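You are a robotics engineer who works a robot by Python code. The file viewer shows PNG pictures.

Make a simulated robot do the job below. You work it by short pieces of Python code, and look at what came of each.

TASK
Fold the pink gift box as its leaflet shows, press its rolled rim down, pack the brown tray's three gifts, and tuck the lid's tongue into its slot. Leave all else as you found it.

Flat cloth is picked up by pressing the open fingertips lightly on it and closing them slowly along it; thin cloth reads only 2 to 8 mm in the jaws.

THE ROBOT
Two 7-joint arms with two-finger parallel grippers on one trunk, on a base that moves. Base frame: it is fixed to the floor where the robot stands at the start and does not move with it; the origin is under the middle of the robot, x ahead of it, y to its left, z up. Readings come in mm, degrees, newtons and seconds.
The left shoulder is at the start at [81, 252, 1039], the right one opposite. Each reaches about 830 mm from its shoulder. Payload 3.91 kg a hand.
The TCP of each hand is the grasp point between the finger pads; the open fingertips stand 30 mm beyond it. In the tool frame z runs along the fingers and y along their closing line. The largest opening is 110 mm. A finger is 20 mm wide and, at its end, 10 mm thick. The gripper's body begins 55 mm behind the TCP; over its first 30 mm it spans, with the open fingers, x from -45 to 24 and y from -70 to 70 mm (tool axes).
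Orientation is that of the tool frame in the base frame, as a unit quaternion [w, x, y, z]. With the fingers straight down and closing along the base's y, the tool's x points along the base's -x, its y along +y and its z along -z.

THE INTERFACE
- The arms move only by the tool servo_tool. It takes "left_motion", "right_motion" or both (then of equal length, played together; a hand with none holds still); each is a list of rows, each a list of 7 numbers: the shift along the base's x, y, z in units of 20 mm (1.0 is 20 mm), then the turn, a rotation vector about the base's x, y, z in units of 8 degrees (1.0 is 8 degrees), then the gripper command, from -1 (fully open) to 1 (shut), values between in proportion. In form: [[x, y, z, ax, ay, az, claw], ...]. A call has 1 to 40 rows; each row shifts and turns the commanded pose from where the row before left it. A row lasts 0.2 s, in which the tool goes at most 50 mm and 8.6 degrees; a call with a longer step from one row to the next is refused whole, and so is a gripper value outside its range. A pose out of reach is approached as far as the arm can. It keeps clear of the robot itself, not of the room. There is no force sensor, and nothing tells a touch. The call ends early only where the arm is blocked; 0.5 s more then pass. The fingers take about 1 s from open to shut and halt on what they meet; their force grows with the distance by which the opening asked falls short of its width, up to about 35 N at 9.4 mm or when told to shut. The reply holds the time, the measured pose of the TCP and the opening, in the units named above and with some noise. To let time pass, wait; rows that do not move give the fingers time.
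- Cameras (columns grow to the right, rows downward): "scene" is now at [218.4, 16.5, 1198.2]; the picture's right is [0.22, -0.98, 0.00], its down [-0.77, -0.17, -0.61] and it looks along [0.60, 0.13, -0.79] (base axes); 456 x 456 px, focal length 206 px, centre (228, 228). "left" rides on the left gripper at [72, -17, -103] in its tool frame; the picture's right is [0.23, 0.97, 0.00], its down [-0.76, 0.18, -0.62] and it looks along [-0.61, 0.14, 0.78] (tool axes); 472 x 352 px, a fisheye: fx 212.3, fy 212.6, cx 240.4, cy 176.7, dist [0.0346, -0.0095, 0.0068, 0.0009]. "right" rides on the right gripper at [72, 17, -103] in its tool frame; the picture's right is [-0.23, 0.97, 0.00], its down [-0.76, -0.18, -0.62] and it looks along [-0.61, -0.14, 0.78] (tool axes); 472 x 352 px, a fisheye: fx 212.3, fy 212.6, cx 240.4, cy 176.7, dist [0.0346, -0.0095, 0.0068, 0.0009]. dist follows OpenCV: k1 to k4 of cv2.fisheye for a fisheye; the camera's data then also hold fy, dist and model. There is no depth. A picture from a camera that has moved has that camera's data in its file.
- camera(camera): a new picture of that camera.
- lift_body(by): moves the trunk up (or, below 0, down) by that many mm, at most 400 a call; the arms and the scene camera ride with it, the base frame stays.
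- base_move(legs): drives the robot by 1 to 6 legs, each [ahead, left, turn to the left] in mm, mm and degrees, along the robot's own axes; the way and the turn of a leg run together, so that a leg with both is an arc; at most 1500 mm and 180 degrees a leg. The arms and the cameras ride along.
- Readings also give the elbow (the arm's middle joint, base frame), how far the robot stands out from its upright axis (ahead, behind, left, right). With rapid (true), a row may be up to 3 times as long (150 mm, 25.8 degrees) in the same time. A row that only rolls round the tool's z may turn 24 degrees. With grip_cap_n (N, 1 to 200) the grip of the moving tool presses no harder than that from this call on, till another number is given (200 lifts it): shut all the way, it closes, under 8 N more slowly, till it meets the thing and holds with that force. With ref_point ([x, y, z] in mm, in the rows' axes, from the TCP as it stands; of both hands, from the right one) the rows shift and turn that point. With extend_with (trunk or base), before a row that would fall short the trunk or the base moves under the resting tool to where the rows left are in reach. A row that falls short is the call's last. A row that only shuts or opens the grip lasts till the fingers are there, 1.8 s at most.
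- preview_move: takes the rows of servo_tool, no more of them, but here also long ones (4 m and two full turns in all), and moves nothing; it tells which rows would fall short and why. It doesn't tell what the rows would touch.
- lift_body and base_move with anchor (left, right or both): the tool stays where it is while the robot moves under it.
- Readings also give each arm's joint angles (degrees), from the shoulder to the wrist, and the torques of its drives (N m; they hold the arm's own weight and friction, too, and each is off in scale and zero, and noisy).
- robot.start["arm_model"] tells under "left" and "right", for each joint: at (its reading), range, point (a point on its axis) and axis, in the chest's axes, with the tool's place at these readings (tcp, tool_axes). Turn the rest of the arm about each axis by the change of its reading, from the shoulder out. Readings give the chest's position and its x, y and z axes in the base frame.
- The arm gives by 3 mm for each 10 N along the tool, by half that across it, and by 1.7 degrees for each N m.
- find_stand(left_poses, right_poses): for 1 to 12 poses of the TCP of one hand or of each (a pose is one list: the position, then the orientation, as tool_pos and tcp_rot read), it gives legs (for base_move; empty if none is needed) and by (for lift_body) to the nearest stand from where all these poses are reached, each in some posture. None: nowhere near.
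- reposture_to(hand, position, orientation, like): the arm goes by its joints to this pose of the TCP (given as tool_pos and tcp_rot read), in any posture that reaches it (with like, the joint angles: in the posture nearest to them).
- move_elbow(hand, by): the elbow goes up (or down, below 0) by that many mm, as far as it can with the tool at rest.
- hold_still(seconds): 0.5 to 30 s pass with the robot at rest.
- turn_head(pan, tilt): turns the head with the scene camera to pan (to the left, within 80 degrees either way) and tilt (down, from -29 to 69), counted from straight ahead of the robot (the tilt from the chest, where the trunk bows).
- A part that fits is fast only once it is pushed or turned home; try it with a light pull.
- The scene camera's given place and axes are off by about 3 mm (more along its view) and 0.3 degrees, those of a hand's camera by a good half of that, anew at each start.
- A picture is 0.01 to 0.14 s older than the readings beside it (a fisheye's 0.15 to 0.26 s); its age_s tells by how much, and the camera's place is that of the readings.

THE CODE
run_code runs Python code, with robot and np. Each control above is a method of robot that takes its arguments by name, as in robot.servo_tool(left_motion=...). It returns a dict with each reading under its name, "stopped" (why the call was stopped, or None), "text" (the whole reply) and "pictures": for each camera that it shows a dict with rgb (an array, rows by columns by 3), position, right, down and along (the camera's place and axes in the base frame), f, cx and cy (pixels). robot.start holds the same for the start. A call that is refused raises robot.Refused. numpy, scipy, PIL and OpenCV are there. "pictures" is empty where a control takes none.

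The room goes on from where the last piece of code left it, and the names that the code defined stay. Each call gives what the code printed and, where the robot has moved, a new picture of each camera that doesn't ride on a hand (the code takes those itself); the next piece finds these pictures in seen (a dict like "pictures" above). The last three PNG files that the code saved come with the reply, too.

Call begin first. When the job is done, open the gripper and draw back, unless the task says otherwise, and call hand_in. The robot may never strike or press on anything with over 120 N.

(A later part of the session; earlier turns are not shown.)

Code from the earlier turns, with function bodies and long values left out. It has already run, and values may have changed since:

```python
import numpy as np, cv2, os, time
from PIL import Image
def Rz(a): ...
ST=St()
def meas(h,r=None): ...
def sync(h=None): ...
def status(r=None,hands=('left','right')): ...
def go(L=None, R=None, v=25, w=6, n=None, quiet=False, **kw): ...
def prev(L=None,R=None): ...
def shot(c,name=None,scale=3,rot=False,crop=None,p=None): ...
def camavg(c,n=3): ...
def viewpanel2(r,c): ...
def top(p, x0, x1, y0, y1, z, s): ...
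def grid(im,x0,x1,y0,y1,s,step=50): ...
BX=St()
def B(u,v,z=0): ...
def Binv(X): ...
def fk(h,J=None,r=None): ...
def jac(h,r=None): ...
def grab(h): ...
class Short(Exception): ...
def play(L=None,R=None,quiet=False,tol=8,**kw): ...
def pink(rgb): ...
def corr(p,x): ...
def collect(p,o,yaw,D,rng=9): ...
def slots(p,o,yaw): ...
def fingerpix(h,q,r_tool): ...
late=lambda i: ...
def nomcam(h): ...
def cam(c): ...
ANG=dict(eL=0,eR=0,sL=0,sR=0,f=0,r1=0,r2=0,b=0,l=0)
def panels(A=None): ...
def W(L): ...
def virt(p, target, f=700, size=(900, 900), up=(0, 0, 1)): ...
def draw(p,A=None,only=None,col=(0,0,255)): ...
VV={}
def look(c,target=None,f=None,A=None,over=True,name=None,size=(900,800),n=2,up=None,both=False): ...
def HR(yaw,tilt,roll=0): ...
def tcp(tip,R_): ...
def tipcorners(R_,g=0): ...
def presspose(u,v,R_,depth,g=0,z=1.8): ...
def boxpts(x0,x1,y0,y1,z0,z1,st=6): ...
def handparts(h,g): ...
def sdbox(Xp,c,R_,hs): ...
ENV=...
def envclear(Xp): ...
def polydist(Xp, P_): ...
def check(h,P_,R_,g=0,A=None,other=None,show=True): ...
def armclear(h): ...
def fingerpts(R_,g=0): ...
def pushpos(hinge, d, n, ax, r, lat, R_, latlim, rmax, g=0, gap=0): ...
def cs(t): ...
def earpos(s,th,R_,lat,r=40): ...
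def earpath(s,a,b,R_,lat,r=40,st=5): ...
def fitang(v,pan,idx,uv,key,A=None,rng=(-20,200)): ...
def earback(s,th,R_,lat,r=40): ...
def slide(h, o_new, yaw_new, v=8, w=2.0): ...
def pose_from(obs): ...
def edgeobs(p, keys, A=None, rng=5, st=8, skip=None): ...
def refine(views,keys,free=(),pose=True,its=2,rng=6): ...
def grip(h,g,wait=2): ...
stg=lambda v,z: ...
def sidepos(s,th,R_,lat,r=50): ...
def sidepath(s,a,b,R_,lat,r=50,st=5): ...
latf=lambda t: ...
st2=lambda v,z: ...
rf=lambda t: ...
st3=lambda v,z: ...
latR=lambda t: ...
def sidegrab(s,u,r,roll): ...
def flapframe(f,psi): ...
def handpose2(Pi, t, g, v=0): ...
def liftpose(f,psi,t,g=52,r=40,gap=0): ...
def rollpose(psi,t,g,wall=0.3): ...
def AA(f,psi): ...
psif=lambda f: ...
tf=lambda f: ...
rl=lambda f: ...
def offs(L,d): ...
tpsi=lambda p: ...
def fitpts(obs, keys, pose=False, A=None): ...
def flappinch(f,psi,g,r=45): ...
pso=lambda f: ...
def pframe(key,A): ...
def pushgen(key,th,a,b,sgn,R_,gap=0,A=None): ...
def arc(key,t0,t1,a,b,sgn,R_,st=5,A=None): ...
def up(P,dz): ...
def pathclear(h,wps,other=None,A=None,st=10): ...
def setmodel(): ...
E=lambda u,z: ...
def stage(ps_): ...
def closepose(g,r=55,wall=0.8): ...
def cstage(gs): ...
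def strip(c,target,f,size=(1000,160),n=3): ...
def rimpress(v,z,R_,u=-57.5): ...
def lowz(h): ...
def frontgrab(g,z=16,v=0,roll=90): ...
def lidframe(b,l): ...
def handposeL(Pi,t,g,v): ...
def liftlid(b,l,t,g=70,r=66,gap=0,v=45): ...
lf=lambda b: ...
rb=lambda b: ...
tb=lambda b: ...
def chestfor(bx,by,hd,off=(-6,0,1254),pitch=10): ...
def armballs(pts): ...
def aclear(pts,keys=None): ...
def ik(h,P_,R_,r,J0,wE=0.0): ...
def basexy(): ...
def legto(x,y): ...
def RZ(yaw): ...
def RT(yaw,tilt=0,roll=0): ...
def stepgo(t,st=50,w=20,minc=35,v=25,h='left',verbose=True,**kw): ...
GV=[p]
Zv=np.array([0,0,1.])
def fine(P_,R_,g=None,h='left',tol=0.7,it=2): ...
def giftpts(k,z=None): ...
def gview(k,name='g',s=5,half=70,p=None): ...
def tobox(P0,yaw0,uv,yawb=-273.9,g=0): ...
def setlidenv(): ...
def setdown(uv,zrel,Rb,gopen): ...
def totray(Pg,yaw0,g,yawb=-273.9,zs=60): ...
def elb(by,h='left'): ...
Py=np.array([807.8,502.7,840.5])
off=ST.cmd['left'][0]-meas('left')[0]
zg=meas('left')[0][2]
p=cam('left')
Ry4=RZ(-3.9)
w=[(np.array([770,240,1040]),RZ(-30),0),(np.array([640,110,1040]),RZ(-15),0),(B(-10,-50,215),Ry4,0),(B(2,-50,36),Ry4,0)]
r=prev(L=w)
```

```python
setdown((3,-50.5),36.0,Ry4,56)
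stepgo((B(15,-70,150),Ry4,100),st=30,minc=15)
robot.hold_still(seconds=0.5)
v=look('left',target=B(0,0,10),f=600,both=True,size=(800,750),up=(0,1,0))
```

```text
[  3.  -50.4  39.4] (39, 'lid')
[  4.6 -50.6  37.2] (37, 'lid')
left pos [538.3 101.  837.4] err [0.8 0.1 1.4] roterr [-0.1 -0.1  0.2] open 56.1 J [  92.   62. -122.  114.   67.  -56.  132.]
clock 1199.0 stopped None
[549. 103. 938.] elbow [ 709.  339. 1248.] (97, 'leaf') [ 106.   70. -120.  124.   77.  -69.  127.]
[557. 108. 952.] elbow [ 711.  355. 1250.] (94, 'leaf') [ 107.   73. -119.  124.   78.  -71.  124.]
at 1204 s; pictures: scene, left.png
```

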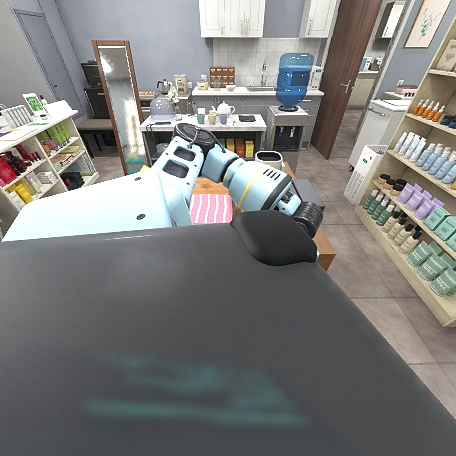

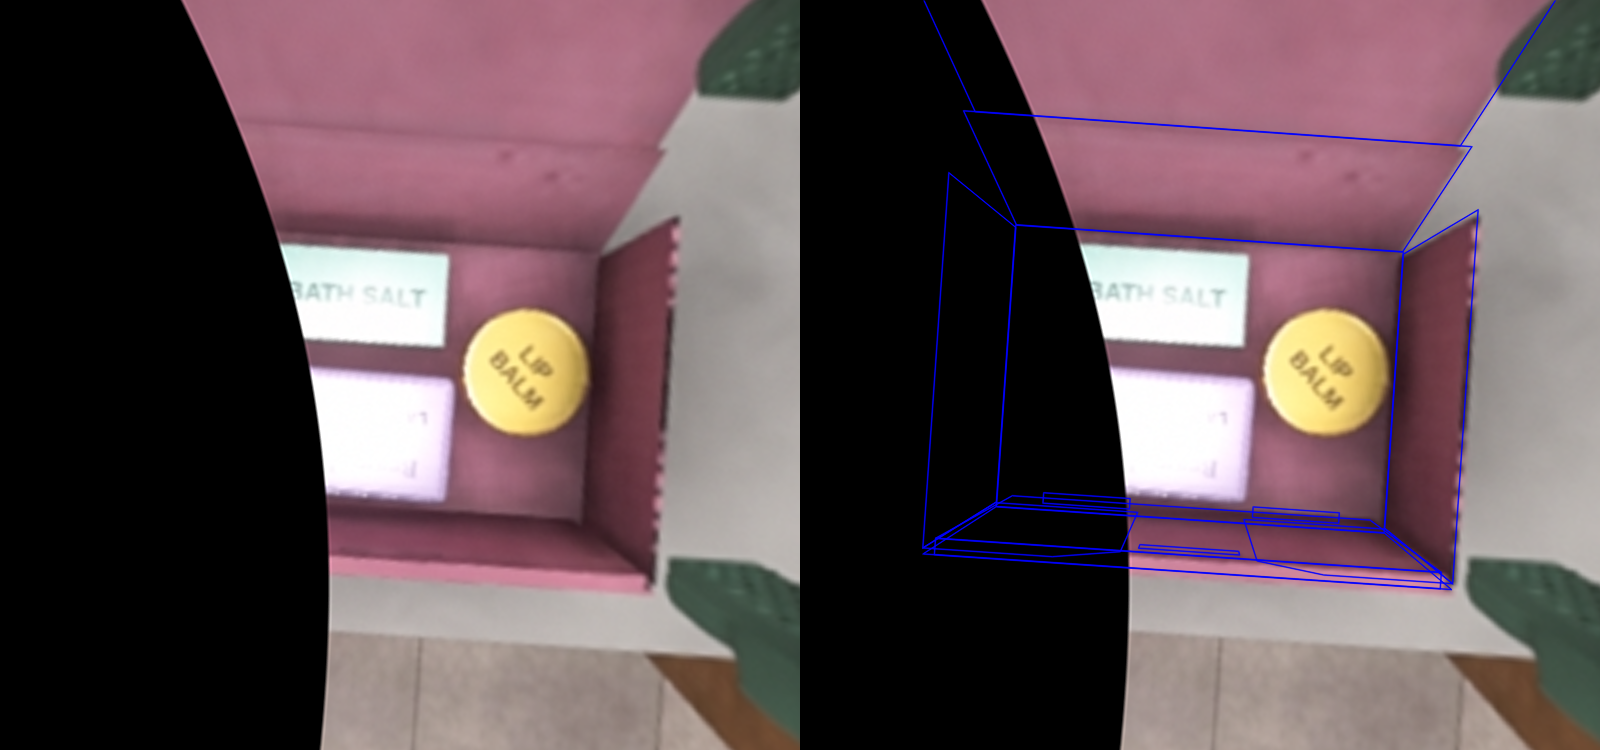

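```python
stepgo((B(0,-70,250),Ry4,110),st=60,minc=15,verbose=False)
stepgo((np.array([720,170,1120]),RZ(0),110),st=80,verbose=False)
stepgo((np.array([790,330,1120]),RZ(0),110),st=80,verbose=False)
robot.hold_still(seconds=0.5)
p=camavg('left',2)
ims=[grid(top(q,640,960,200,620,806,2),640,960,200,620,2) for q in (GV[0],p)]
Image.fromarray(np.hstack(ims)).save('g.png')
stepgo((np.array([720,150,1190]),RZ(-40),110),st=80,verbose=False)
stepgo((np.array([560,10,1200]),RZ(-75),110),st=80,verbose=False)
status()
print(vars(BX))
```

```text
left pos [ 560.4    8.7 1201.1] err [ 0.4 -1.3  1.1] roterr [ 0.2  0.  -0. ] open 108.4 J [ 112.   58.  -80.  103.  101. -108.   47.]
right pos [ -12.  -193.4 1201.6] err [1.  2.6 1.2] roterr [0. 0. 0.] open 109.1 J [ 118.   47.  -90.   93.  102. -102.   26.]
clock 1221.0 stopped None
{'o': array([487.4,  99.4, 800.7]), 'yaw': 86.06498062456438}
at 1221 s; pictures: scene, g.png
```

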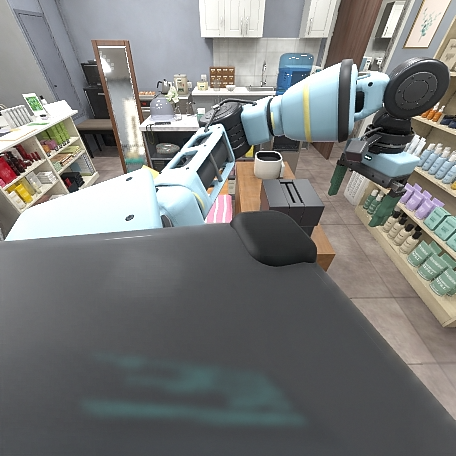

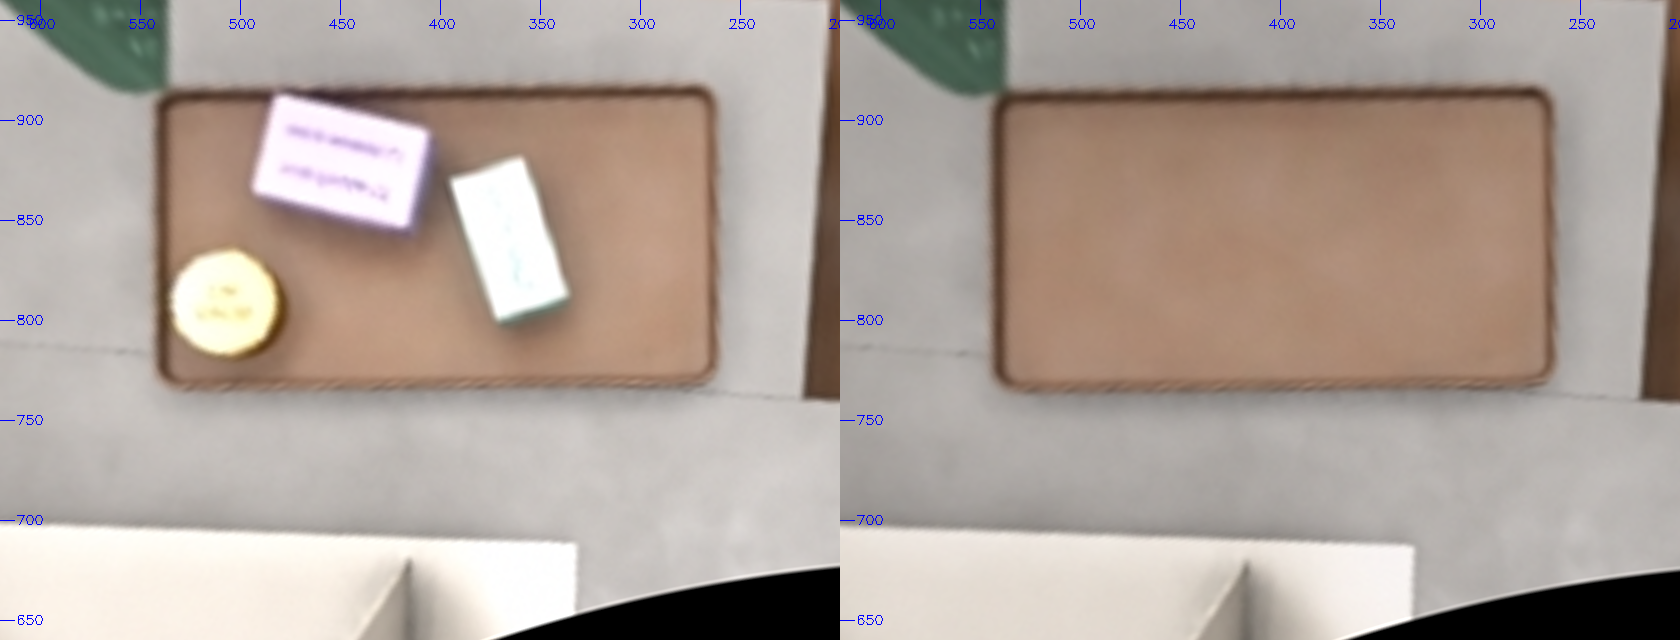

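```python
r=robot.base_move(legs=[legto(0,250),[0,0,75]]); ST.last=r; sync(); print(r['stopped'],basexy())
lg=legto(-100,100); 
r=robot.base_move(legs=[lg]); ST.last=r; sync(); print(r['stopped'],basexy())
r=robot.lift_body(by=-200); ST.last=r; sync(); print(r['stopped']); print(r['text'])
r=robot.turn_head(pan=0,tilt=25); ST.last=r; sync()
shot('scene')
```

```text
None [ -1.4 249.8  -0.1]
None [-100.4   97.7   -0.1]
None
clock: 1231.5
left_tool_pos: [332.3, 424.7, 1001.5]
left_tcp_rot: [0.0, 0.002, 1.0, 0.0]
left_opening: 108.4
left_joint angles: [123.0, 63.2, -60.9, 116.0, 103.1, -115.5, 55.7]
left_joint torques: [11.99, 0.9, 6.18, -1.47, 0.03, 0.26, -0.08]
left_elbow: [151.9, 635.9, 1054.5]
right_tool_pos: [377.3, -181.5, 1001.9]
right_tcp_rot: [0.002, -0.176, 0.984, -0.003]
right_opening: 109.1
right_joint angles: [124.7, 51.5, -64.3, 107.6, 98.9, -115.3, 37.7]
right_joint torques: [14.66, 1.57, 5.36, 0.47, 0.15, -0.2, 0.0]
right_elbow: [205.0, -396.7, 1055.4]
trunk travel left (down, up): [-301.0, 214.0]
robot x, y, heading: [-100.5, 97.6, -0.1]
stands out: [530.0, 315.0, 613.0, 573.0]
chest position: [-38.0, 98.9, 1051.4]
chest axes: [[0.8334, -0.0018, -0.5526], [0.0022, 1.0, 0.0], [0.5526, -0.0012, 0.8334]]
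head pan, tilt: [70.0, 41.9]
at 1233 s; pictures: scene, scene.png
```

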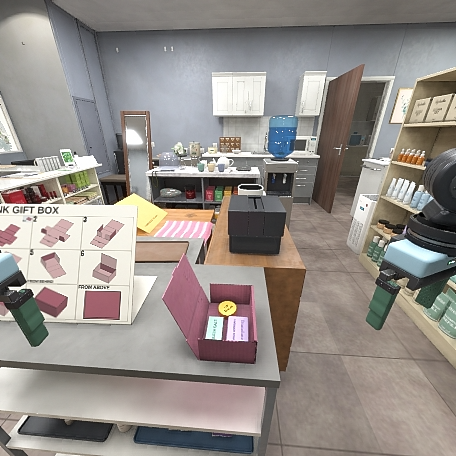

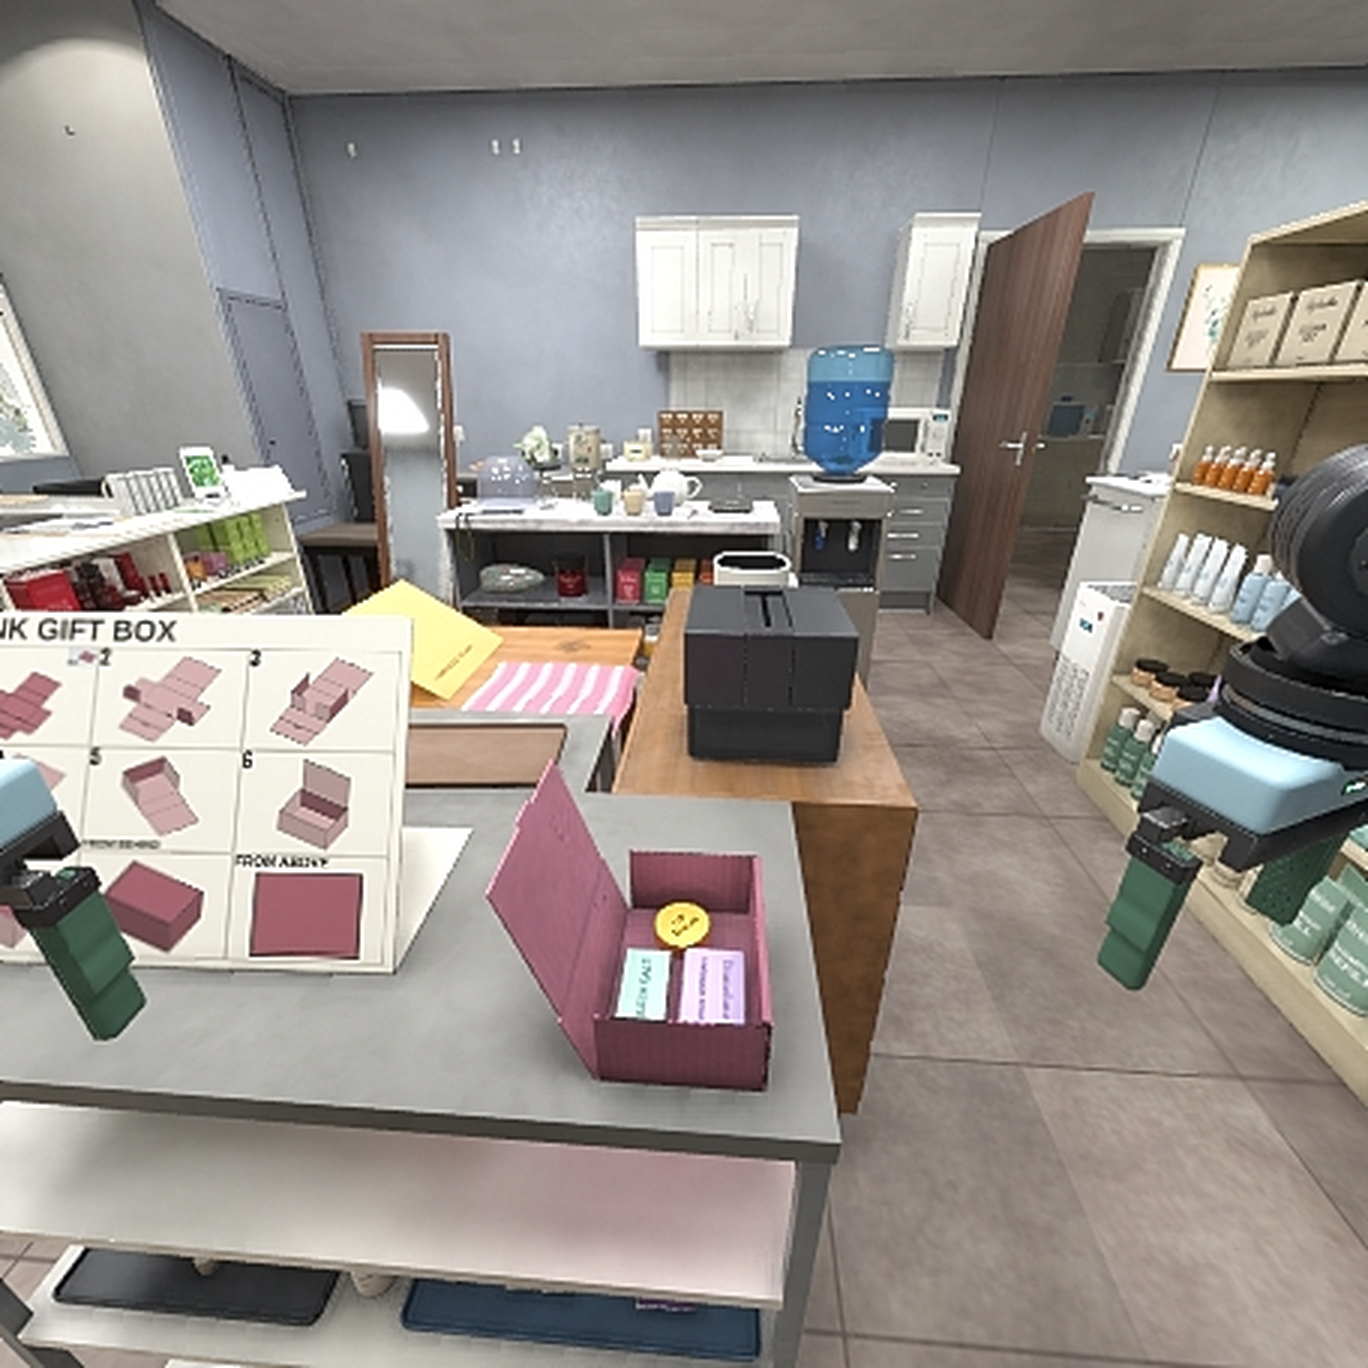

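```python
r=robot.turn_head(pan=0,tilt=42); ST.last=r; sync()
RR=HR(180,-28); RL=HR(180,22)
def brace(gap,z=40,g=90): 
    c=B(-61.8-gap,0,z); return (tcp(c-10*RR[:,0],RR),RR,g)
def lidtip(b,l,r,gap=0,R_=None,g=66,v=0):
    # TCP such that the lowest part of the fingertips touches the lid's outer face, tip's leading corner at r from hinge
    R_=RL if R_ is None else R_
    h,d,n=lidframe(b,l); n=-n if False else n
    Rb_=Rz(BX.yaw).T@R_; xt=Rb_[[0,2],0]; zt=Rb_[[0,2],2]
    out=np.array([d[1],-d[0]])  # outer normal
    cands=[s*10*xt for s in(1,-1)]
    c=min(cands,key=lambda q:q@out)
    lead=-10*xt
    tip=h+r*d+out*(0.8+gap)-lead+out*((lead-c)@out)
    return (tcp(B(tip[0],v,tip[1]),R_),R_,g)
print(lidframe(90,90),lidframe(71,1.5))
print(np.round(RR,2),np.round(RL,2),sep='\n')
for b,l,r_ in[(71,1.5,85),(80,1.5,85),(92,5,85),(92,30,80),(92,50,70),(90,70,55),(86,95,45)]:
    t=lidtip(b,l,r_); print(b,l,np.round(Binv(t[0]+30*RL[:,2]),1),end=' '); check('left',t[0],t[1],t[2],A={'b':b,'l':l},other=brace(0))
check('right',*brace(0))
del ENV['lid']
prev(R=[up(brace(20),80),brace(20),brace(0)],L=[(B(150,20,230),RL,66),lidtip(71,1.5,85,gap=20),lidtip(86,95,45)])
```

```text
(array([58. , 65.4]), array([-1.,  0.]), array([-0., -1.])) (array([79. , 61.9]), array([0.3, 1. ]), array([-1. ,  0.3]))
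[[ 0.1  1.   0. ]
 [ 0.9 -0.1  0.5]
 [ 0.5  0.  -0.9]]
[[ 0.1  1.  -0. ]
 [ 0.9 -0.1 -0.4]
 [-0.4  0.  -0.9]]
71 1.5 [114.6   0.  139. ] tip:lid -1.8 [('l', -0.1)] | fing:lid 0.5 [('l', 3.9)] | body:lid 54.2 [] | cam:leaf 99.2 [] | wrist:leaf 107.2 [] | other 146.3
80 1.5 [ 91.8  -0.  144.6] tip:lid -1.0 [('l', -0.1)] | fing:lid -1.1 [('l', 7.4)] | body:lid 50.9 [] | cam:leaf 102.7 [] | wrist:lid 105.9 [] | other 126.2
92 5 [ 55.5   0.  146.1] tip:lid 34.1 [('l', -0.1)] | fing:lid 33.0 [('l', 14.4)] | body:lid 42.9 [] | cam:lid 82.8 [] | wrist:lid 94.0 [] | other 93.5
92 30 [ 23.3   0.  129.9] tip:lid 59.8 [('l', -0.1)] | fing:lid 52.7 [('l', 24.2)] | body:lid 43.4 [] | cam:lid 53.6 [] | wrist:lid 72.8 [] | other 57.6
92 50 [ 10.4   0.  105.3] tip:lid 64.7 [('l', -0.1)] | fing:lid 56.6 [('l', 28.7)] | body:lid 44.6 [] | cam:lid 26.0 [] | wrist:lid 50.3 [] | other 37.4
90 70 [16.1 -0.  81.9] tip:lid 52.0 [('l', -0.1)] | fing:lid 44.0 [('l', 29.9)] | body:lid 30.4 [] | cam:lid 9.1 [] | wrist:lid 26.2 [] | other 47.2
86 95 [26.6 -0.  69.3] tip:lid 38.2 [('l', -0.1), ('b', 23.9)] | fing:lid 30.1 [('l', 27.5)] | body:lid 16.1 [] | cam:lid 13.8 [] | wrist:lid 12.3 [] | other 61.6
tip:table 30.6 [('f', -0.1), ('eR', 1.9)] | fing:table 57.1 [('f', 14.0), ('r1', 14.1)] | body:table 97.8 [] | cam:lid 149.6 [] | wrist:table 153.2 []
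every row is in reach
at 1234 s; pictures: scene
```

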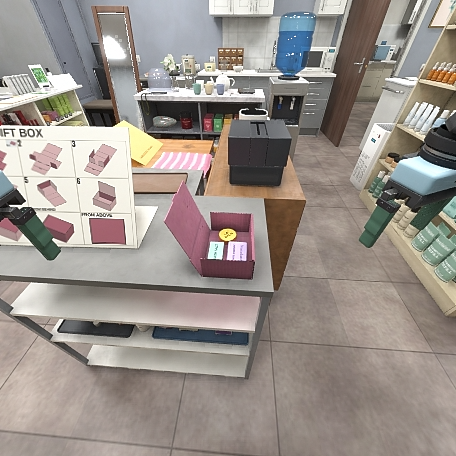

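```python
RR=HR(180,-33)
wl=[(np.array([400,300,1060]),HR(225,10),66),(B(150,0,215),RL,66)]
wr=[up(brace(50),70),brace(14)]
pathclear('left',wl); pathclear('right',wr)
prev(L=wl,R=wr)
go(L=wl,R=wr,v=25,w=6)
print(aclear(fk('left')[0]),aclear(fk('right')[0]))
robot.hold_still(seconds=0.7)
pr=camavg('right',2); pl=camavg('left',2); ps=camavg('scene',2)
vr=look('right',target=B(-20,0,50),f=450,both=True,size=(800,700),up=(0,1,0))
shot('left',p=pl,rot=True)
```

```text
path: box (27.4, 'tip', 'l', 1) env (80.5, 'body', 'leaf', 1) other 1000000000.0
path: box (13.9, 'tip', 'f', 1) env (29.1, 'tip', 'table', 1) other 1000000000.0
every row is in reach
left pos [ 497.8  250.4 1014.9] err [ 0.1  1.4 -0.8] roterr [-0.3  0.2  0. ] open 66.7 J [128.  31. -69.  75. 104. -98. -45.]
right pos [478.7  -0.3 860.2] err [-1.8  0.6 -0.2] roterr [0.4 0.4 0.2] open 90.1 J [118.  37. -86.  89. 106. -64. 142.]
clock 1241.0 stopped None
(131, 'leaf') (176, 'table')
at 1242 s; pictures: scene, right.png, left.png
```

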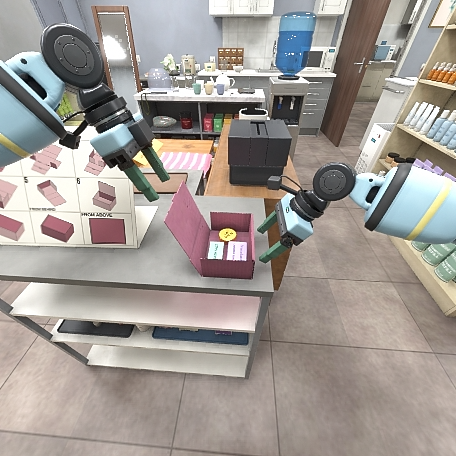

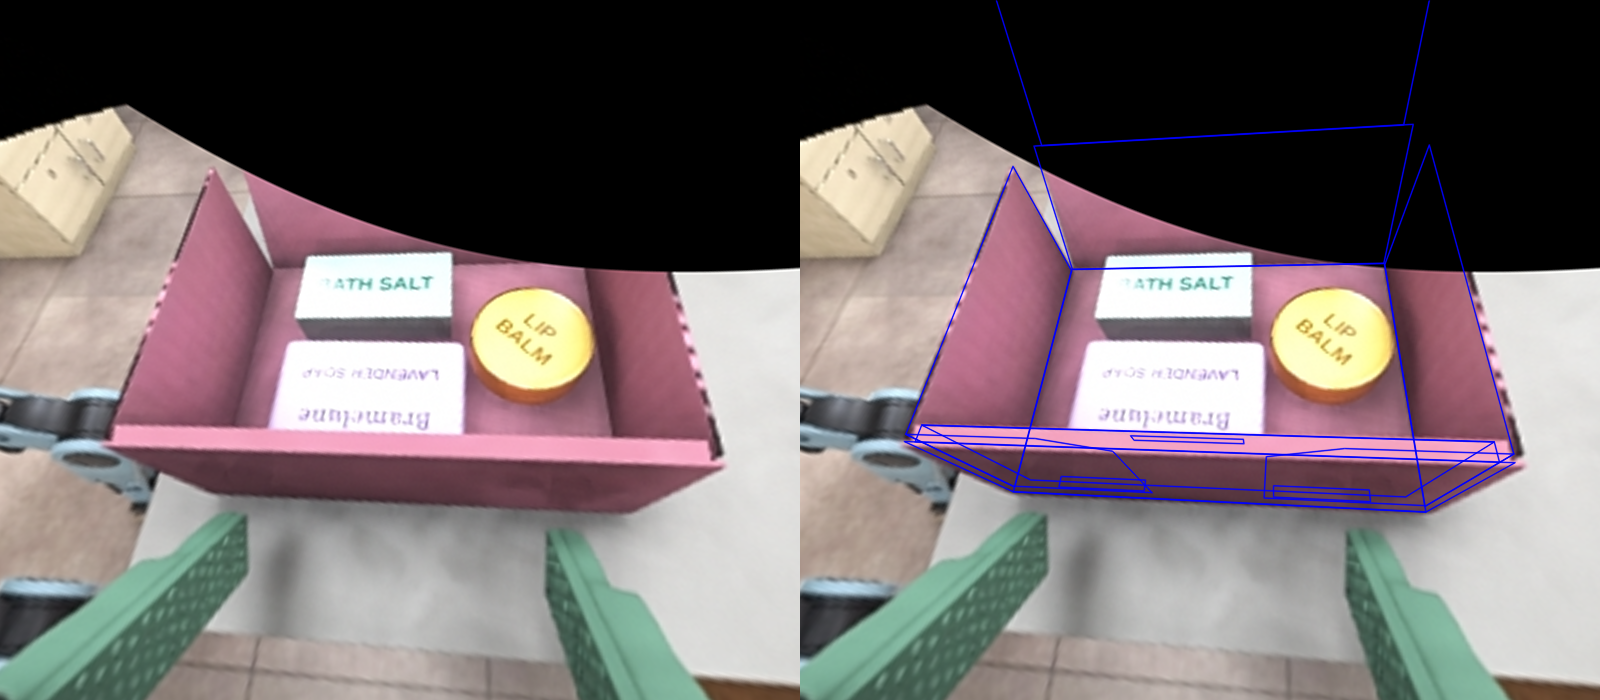

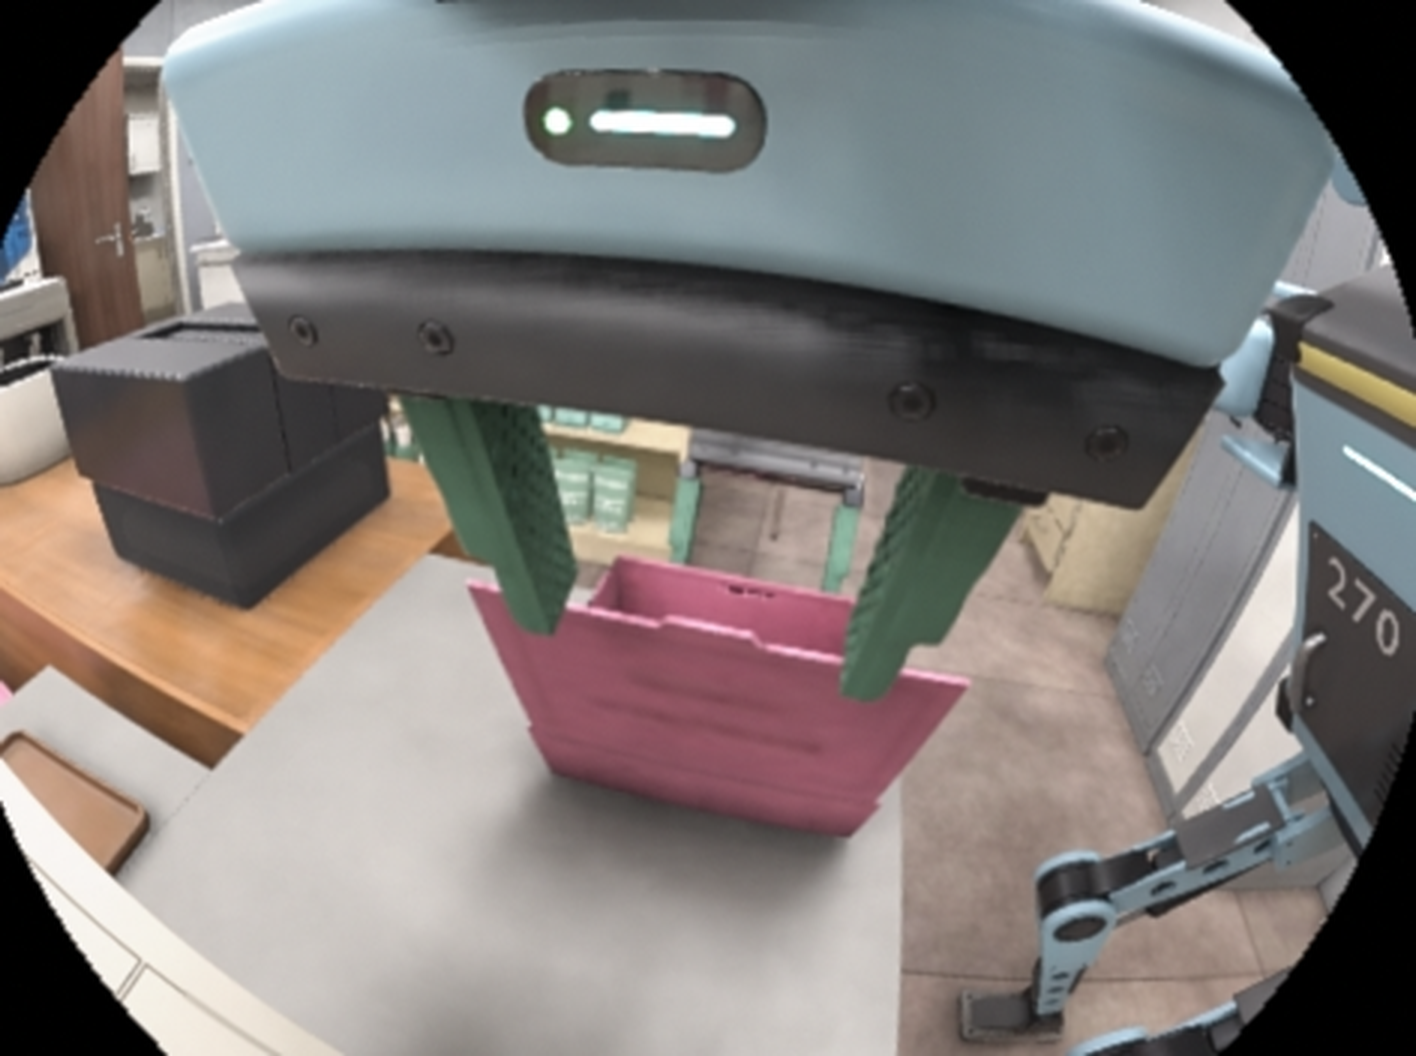

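```python
vl=look('left',target=B(40,0,110),f=900,both=True,size=(900,700),n=4)
v1=virt(VV['left_raw'],W(panels()['l'][3:5]).mean(0),2200,(900,350),(0,0,1))
v2=virt(VV['left_raw'],B(-56,0,62),4500,(900,350),(0,0,1))
Image.fromarray(np.vstack([np.hstack([v1['rgb'],draw(v1)]),np.hstack([v2['rgb'],draw(v2)])])).save('g.png')
```

```text
at 1242 s; pictures: left.png, g.png
```

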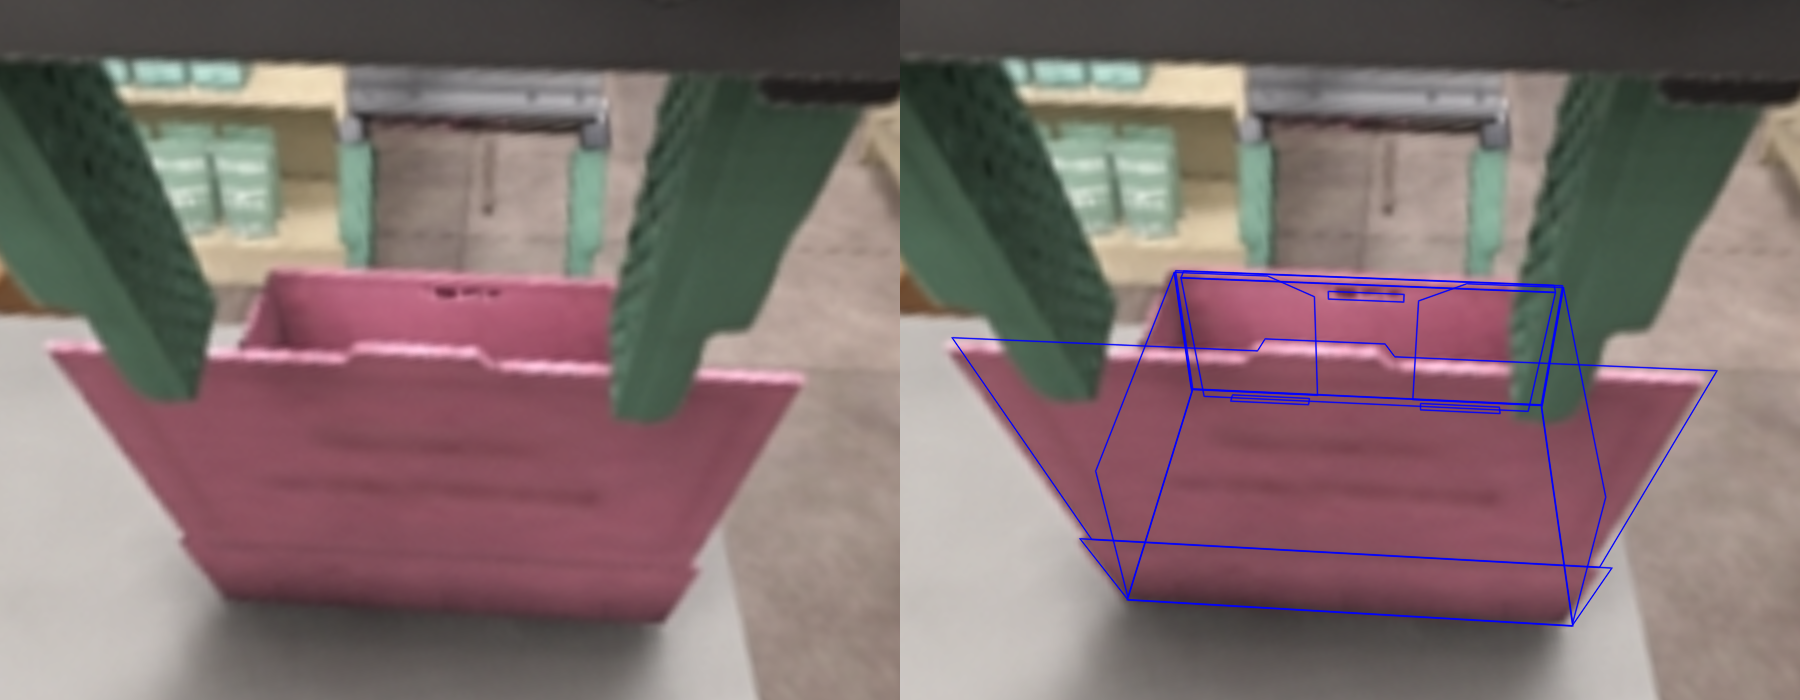

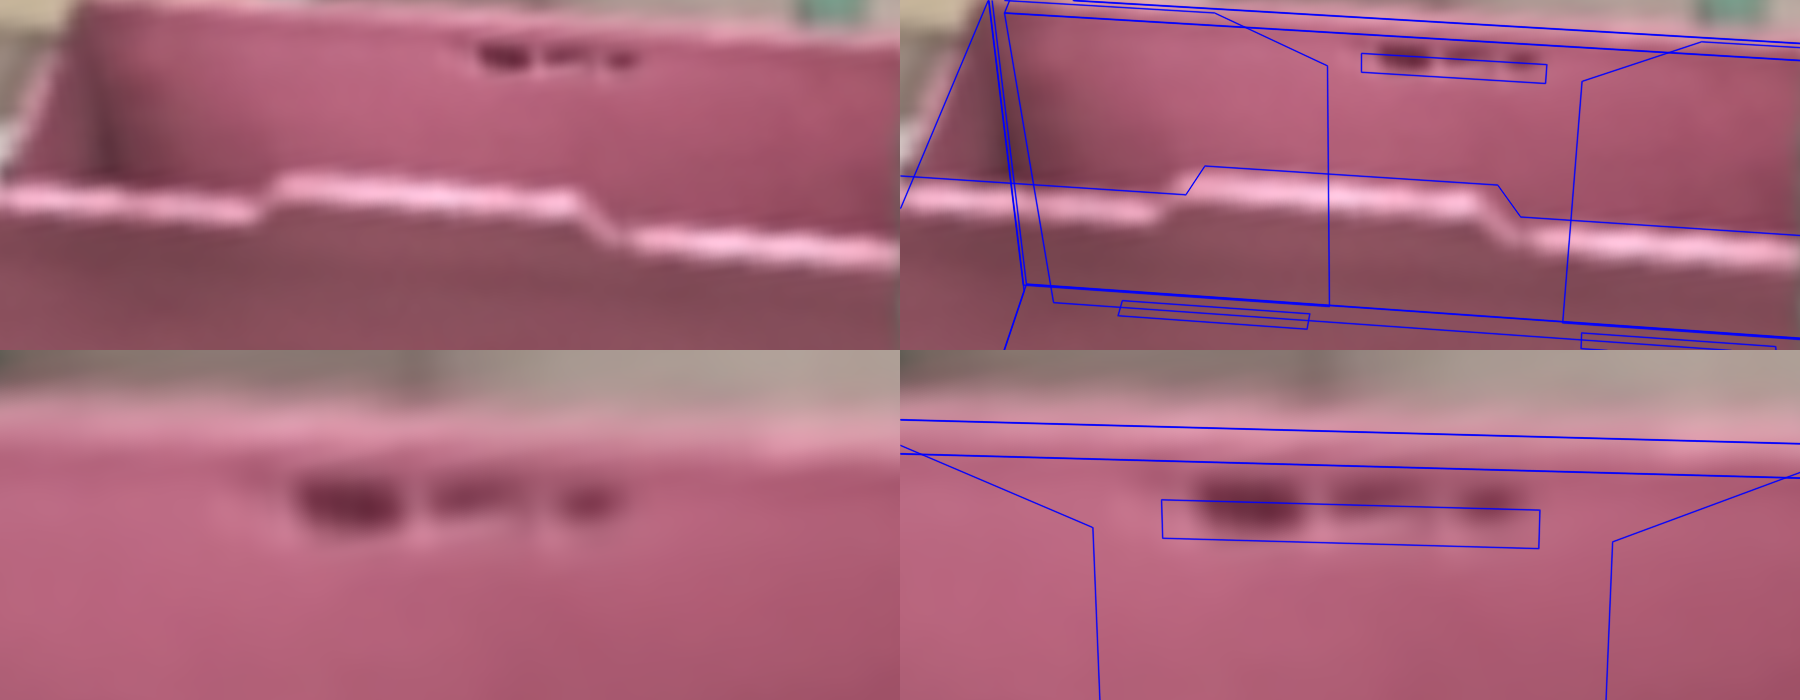

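```python
t=brace(4); go(R=t,v=5,quiet=True)
e=t[0]-meas('right')[0]; t=brace(1.0); go(R=(t[0]+e,t[1],t[2]),n=3,quiet=True)
print('brace err',np.round(Rz(BX.yaw).T@(meas('right')[0]-t[0]),1))
wl=[lidtip(71,1.5,115,gap=15),lidtip(71,1.5,85,gap=8)]
pathclear('left',wl)
go(L=wl,v=15)
EL=ST.cmd['left'][0]-meas('left')[0]; print(EL)
def lidpath(K,v=8):
    Wp=[]
    for (b0,l0,r0),(b1,l1,r1) in zip(K[:-1],K[1:]):
        a=lidtip(b0,l0,r0)[0]; b_=lidtip(b1,l1,r1)[0]; n=max(1,int(np.ceil(np.linalg.norm(a-b_)/v)))
        for i in range(1,n+1):
            s=i/n; t=lidtip(b0+(b1-b0)*s,l0+(l1-l0)*s,r0+(r1-r0)*s); Wp.append((t[0]+EL,t[1],t[2]))
    return Wp
play(L=lidpath([(68,1.5,85),(90,9,85),(92,22,82)],v=5))
robot.hold_still(seconds=0.5)
ANG.update(b=92,l=22)
vs=look('scene',target=B(10,0,70),f=1400,both=True,size=(700,700))
vl=look('left',target=B(20,0,80),f=600,both=True,size=(800,700))
```

```text
brace err [ 0.  -0.3  0.3]
path: box (7.3, 'tip', 'l', 1) env (71.8, 'body', 'leaf', 0) other 1000000000.0
left pos [494.8 234.3 964.2] err [-1.8  1.8 -0.9] roterr [-0.3  0.3 -0. ] open 66.7 J [124.  31. -72.  79. 103. -93. -44.]
clock 1244.9 stopped None
[ 1.8 -1.8  0.9]
left pos [491.8 142.3 965.8] err [-0.3  1.1 -0.4] roterr [-0.2  0.3  0.1] open 66.7 J [124.  20. -73.  75. 100. -90. -37.]
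clock 1249.2 stopped None
at 1250 s; pictures: scene, scene.png, left.png
```

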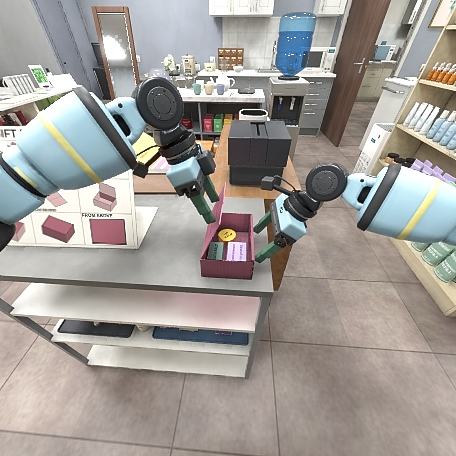

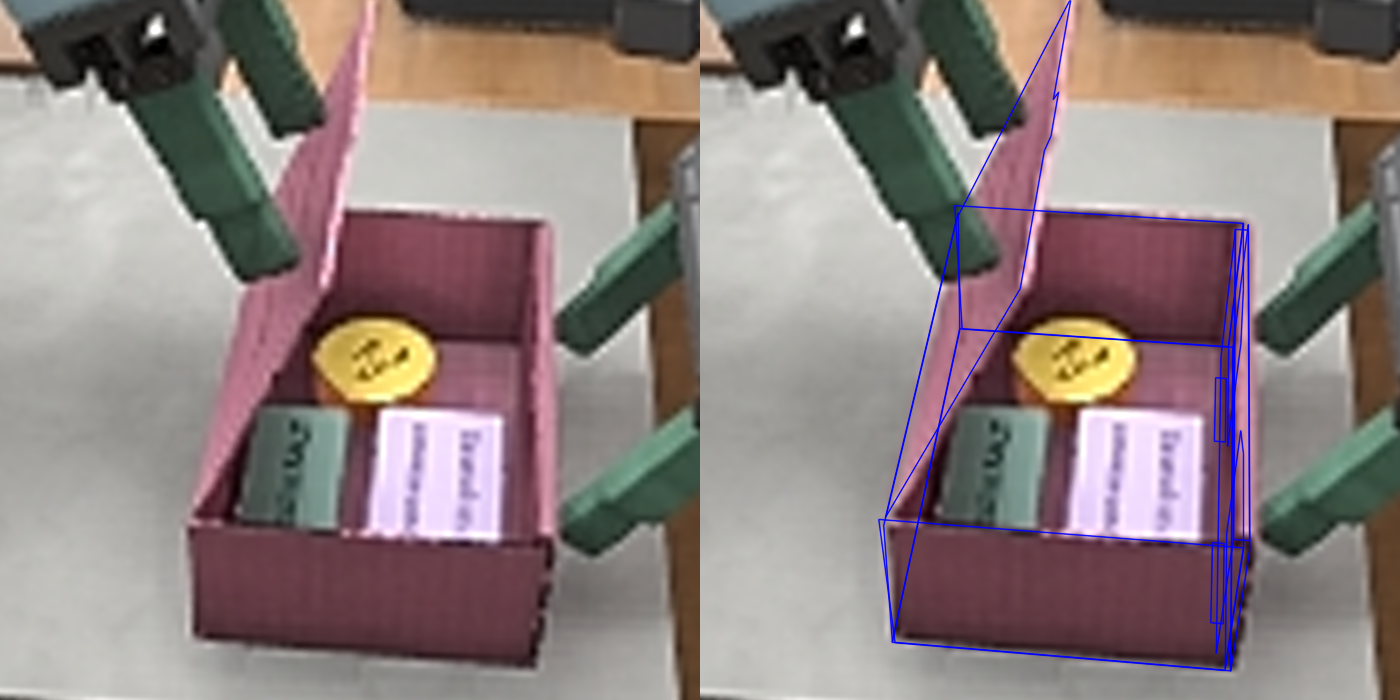

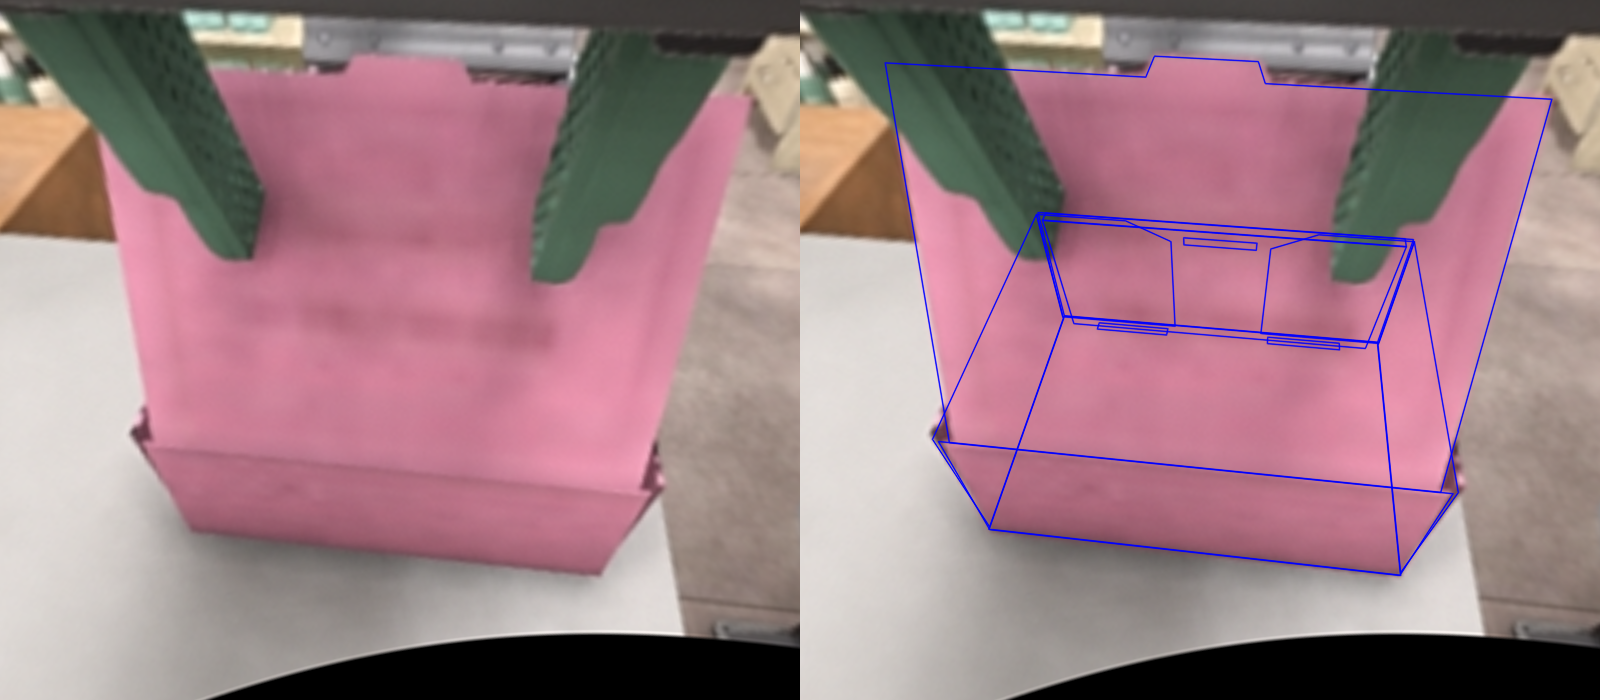

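```python
play(L=lidpath([(92,22,82),(91,45,75),(91,65,65)],v=5))
robot.hold_still(seconds=0.5)
ANG.update(b=91,l=65)
vl=look('left',target=B(10,0,70),f=600,both=True,size=(800,700))
vr=look('right',target=B(-45,0,75),f=450,both=True,size=(800,600),up=(0,1,0))
```

```text
left pos [489.8 116.4 918. ] err [-0.6  0.5 -0.2] roterr [-0.3  0.2  0. ] open 66.7 J [120.  18. -74.  75.  96. -85. -36.]
clock 1252.4 stopped None
at 1253 s; pictures: scene, left.png, right.png
```

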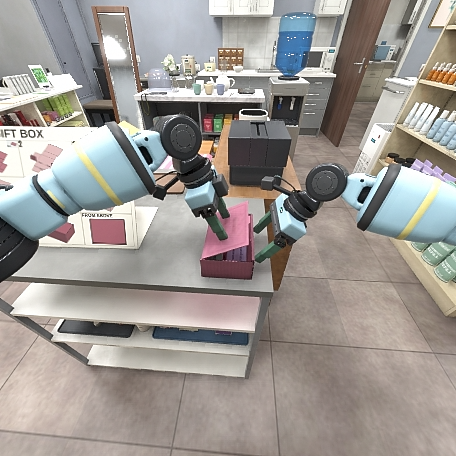

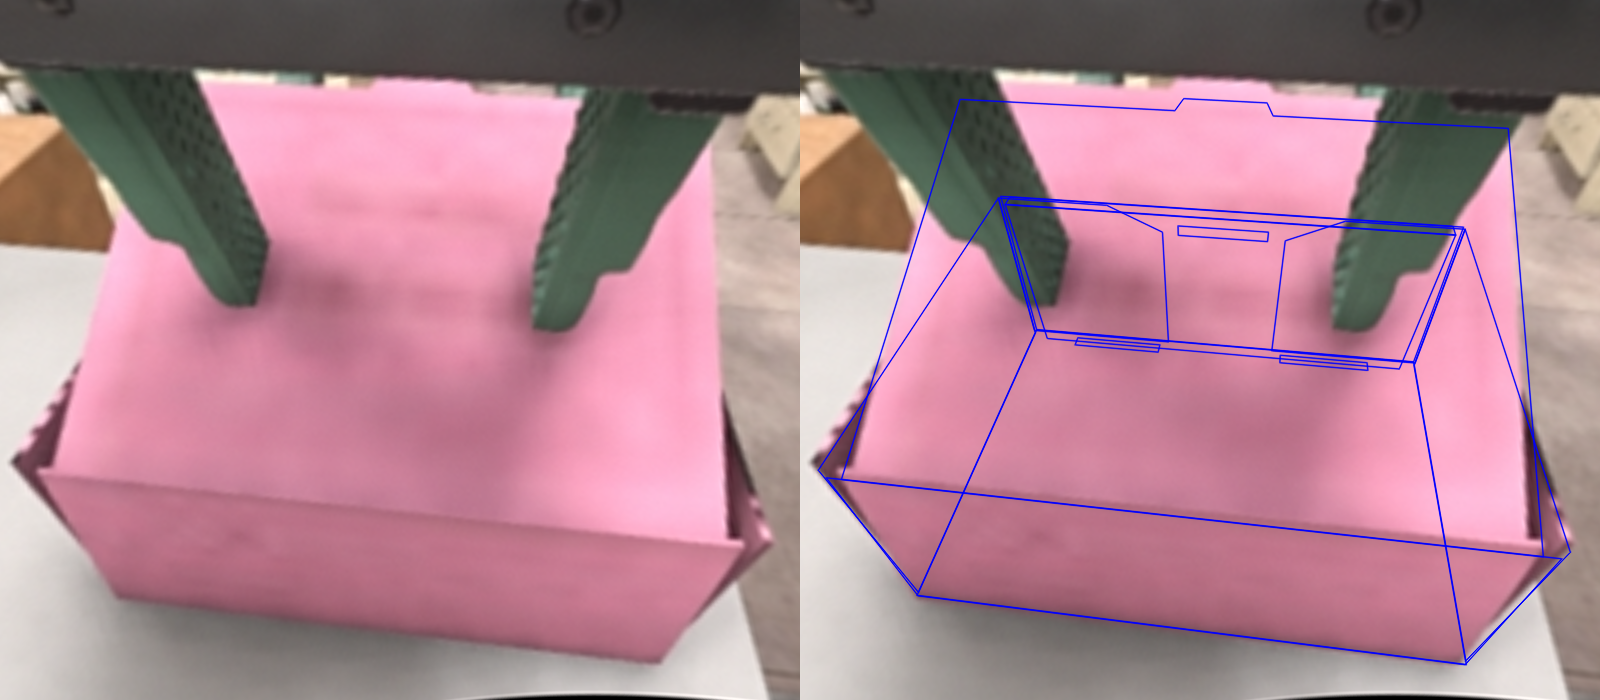

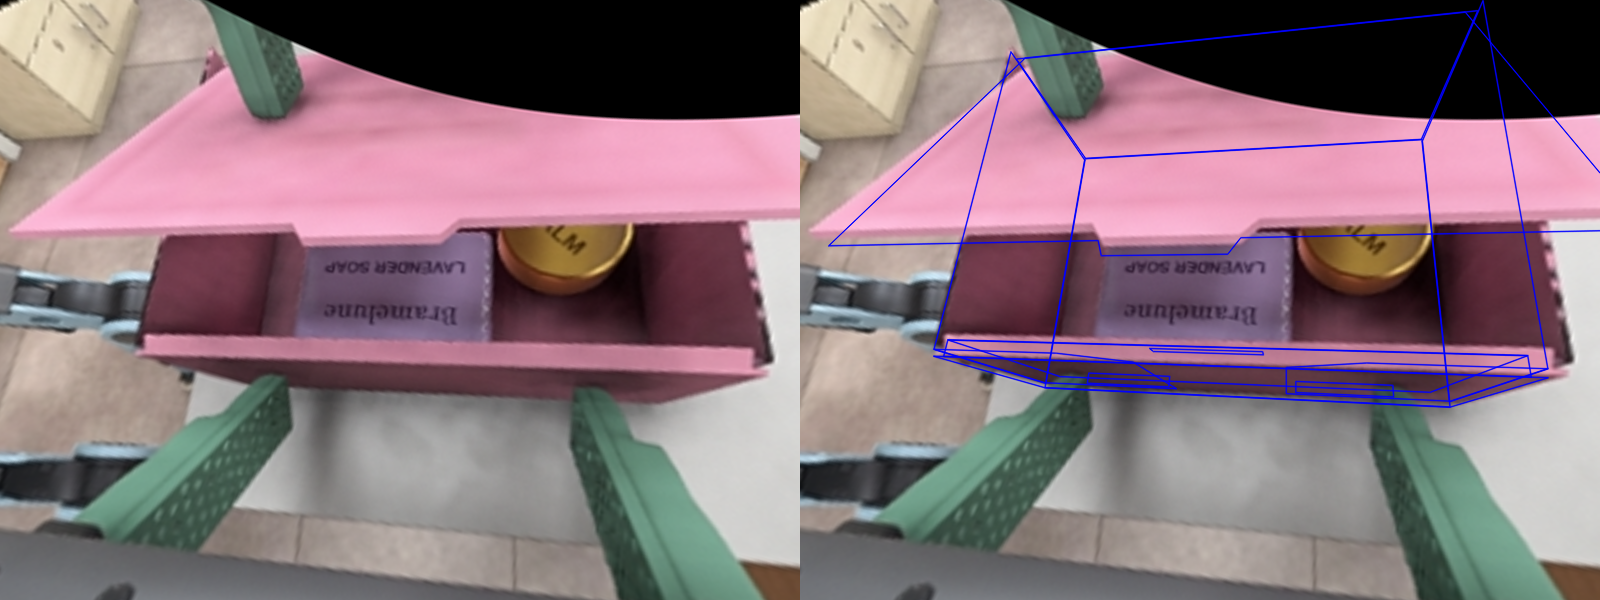

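```python
o0=BX.o.copy(); y0=BX.yaw
obs=[(vl,(742,542),'b',1),(vl,(40,468),'b',2),(vl,(660,662),'b',0),(vl,(118,597),'b',3),(vl,(377,80),'l',4),(vl,(465,84),'l',3),
(vr,(303,244),'l',3),(vr,(443,242),'l',4),(vr,(10,233),'l',1),(vr,(138,353),'f',1),(vr,(770,375),'f',2)]
fitpts([(a,np.array(b,float),c,d) for a,b,c,d in obs],['b','l'],pose=True)
print(BX.o-o0,BX.yaw-y0)
P_,R_,g=meas('left'); print('tip',Binv(P_+30*R_[:,2]))
check('left',P_,R_,g); check('right',*meas('right'))
```

```text
{'b': 94.1, 'l': 58.6} [489.7  99.4  86.4] res mm [ 1.5 -0.6 -5.6 -0.6 -0.9 -0.  -2.8 -0.2 -1.2 -1.4 -2.2 -1.4 -0.7  0.  -2.1 -0.5  0.5  2.3  1.1  1.8 -4.5 -0.1]
[2.3 0.  0. ] 0.3599805938878262
tip [ 5.6  1.1 89.5]
tip:table 85.6 [('l', -0.9)] | fing:table 113.4 [('l', 27.6)] | body:table 158.6 [] | cam:leaf 116.2 [] | wrist:leaf 146.2 []
tip:table 29.1 [('f', 0.7), ('eL', 2.7)] | fing:table 54.2 [('f', 17.1), ('r1', 17.2)] | body:table 92.7 [] | cam:table 170.6 [] | wrist:table 148.4 []
at 1253 s; pictures: none, as the robot has not moved
```

```python
def seek(b,l,r_,v=2.5):
    t=lidtip(b,l,r_); off=ST.cmd['left'][0]-meas('left')[0]
    go(L=(t[0]+off,t[1],t[2]),v=v,quiet=True); P_,R_,g=meas('left'); print('tip',np.round(Binv(P_+30*R_[:,2]),1),'err',np.round(Rz(BX.yaw).T@(P_-t[0]),1))
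def two(fr=700,fl=600,tz=66):
    global vl,vr
    robot.hold_still(seconds=0.5)
    vl=look('left',target=B(10,0,66),f=fl,both=True,size=(800,650))
    vr=look('right',target=B(-50,0,tz),f=fr,both=True,size=(1000,420),up=Rz(BX.yaw)[:,0])
seek(92,70,60); seek(87,82,54)
ANG.update(b=87,l=82); two()
```

```text
tip [ 8.4  0.3 82.5] err [-0.1  0.3  0.2]
tip [18.6 -0.2 76.5] err [ 0.2 -0.2  0.1]
at 1256 s; pictures: scene, left.png, right.png
```

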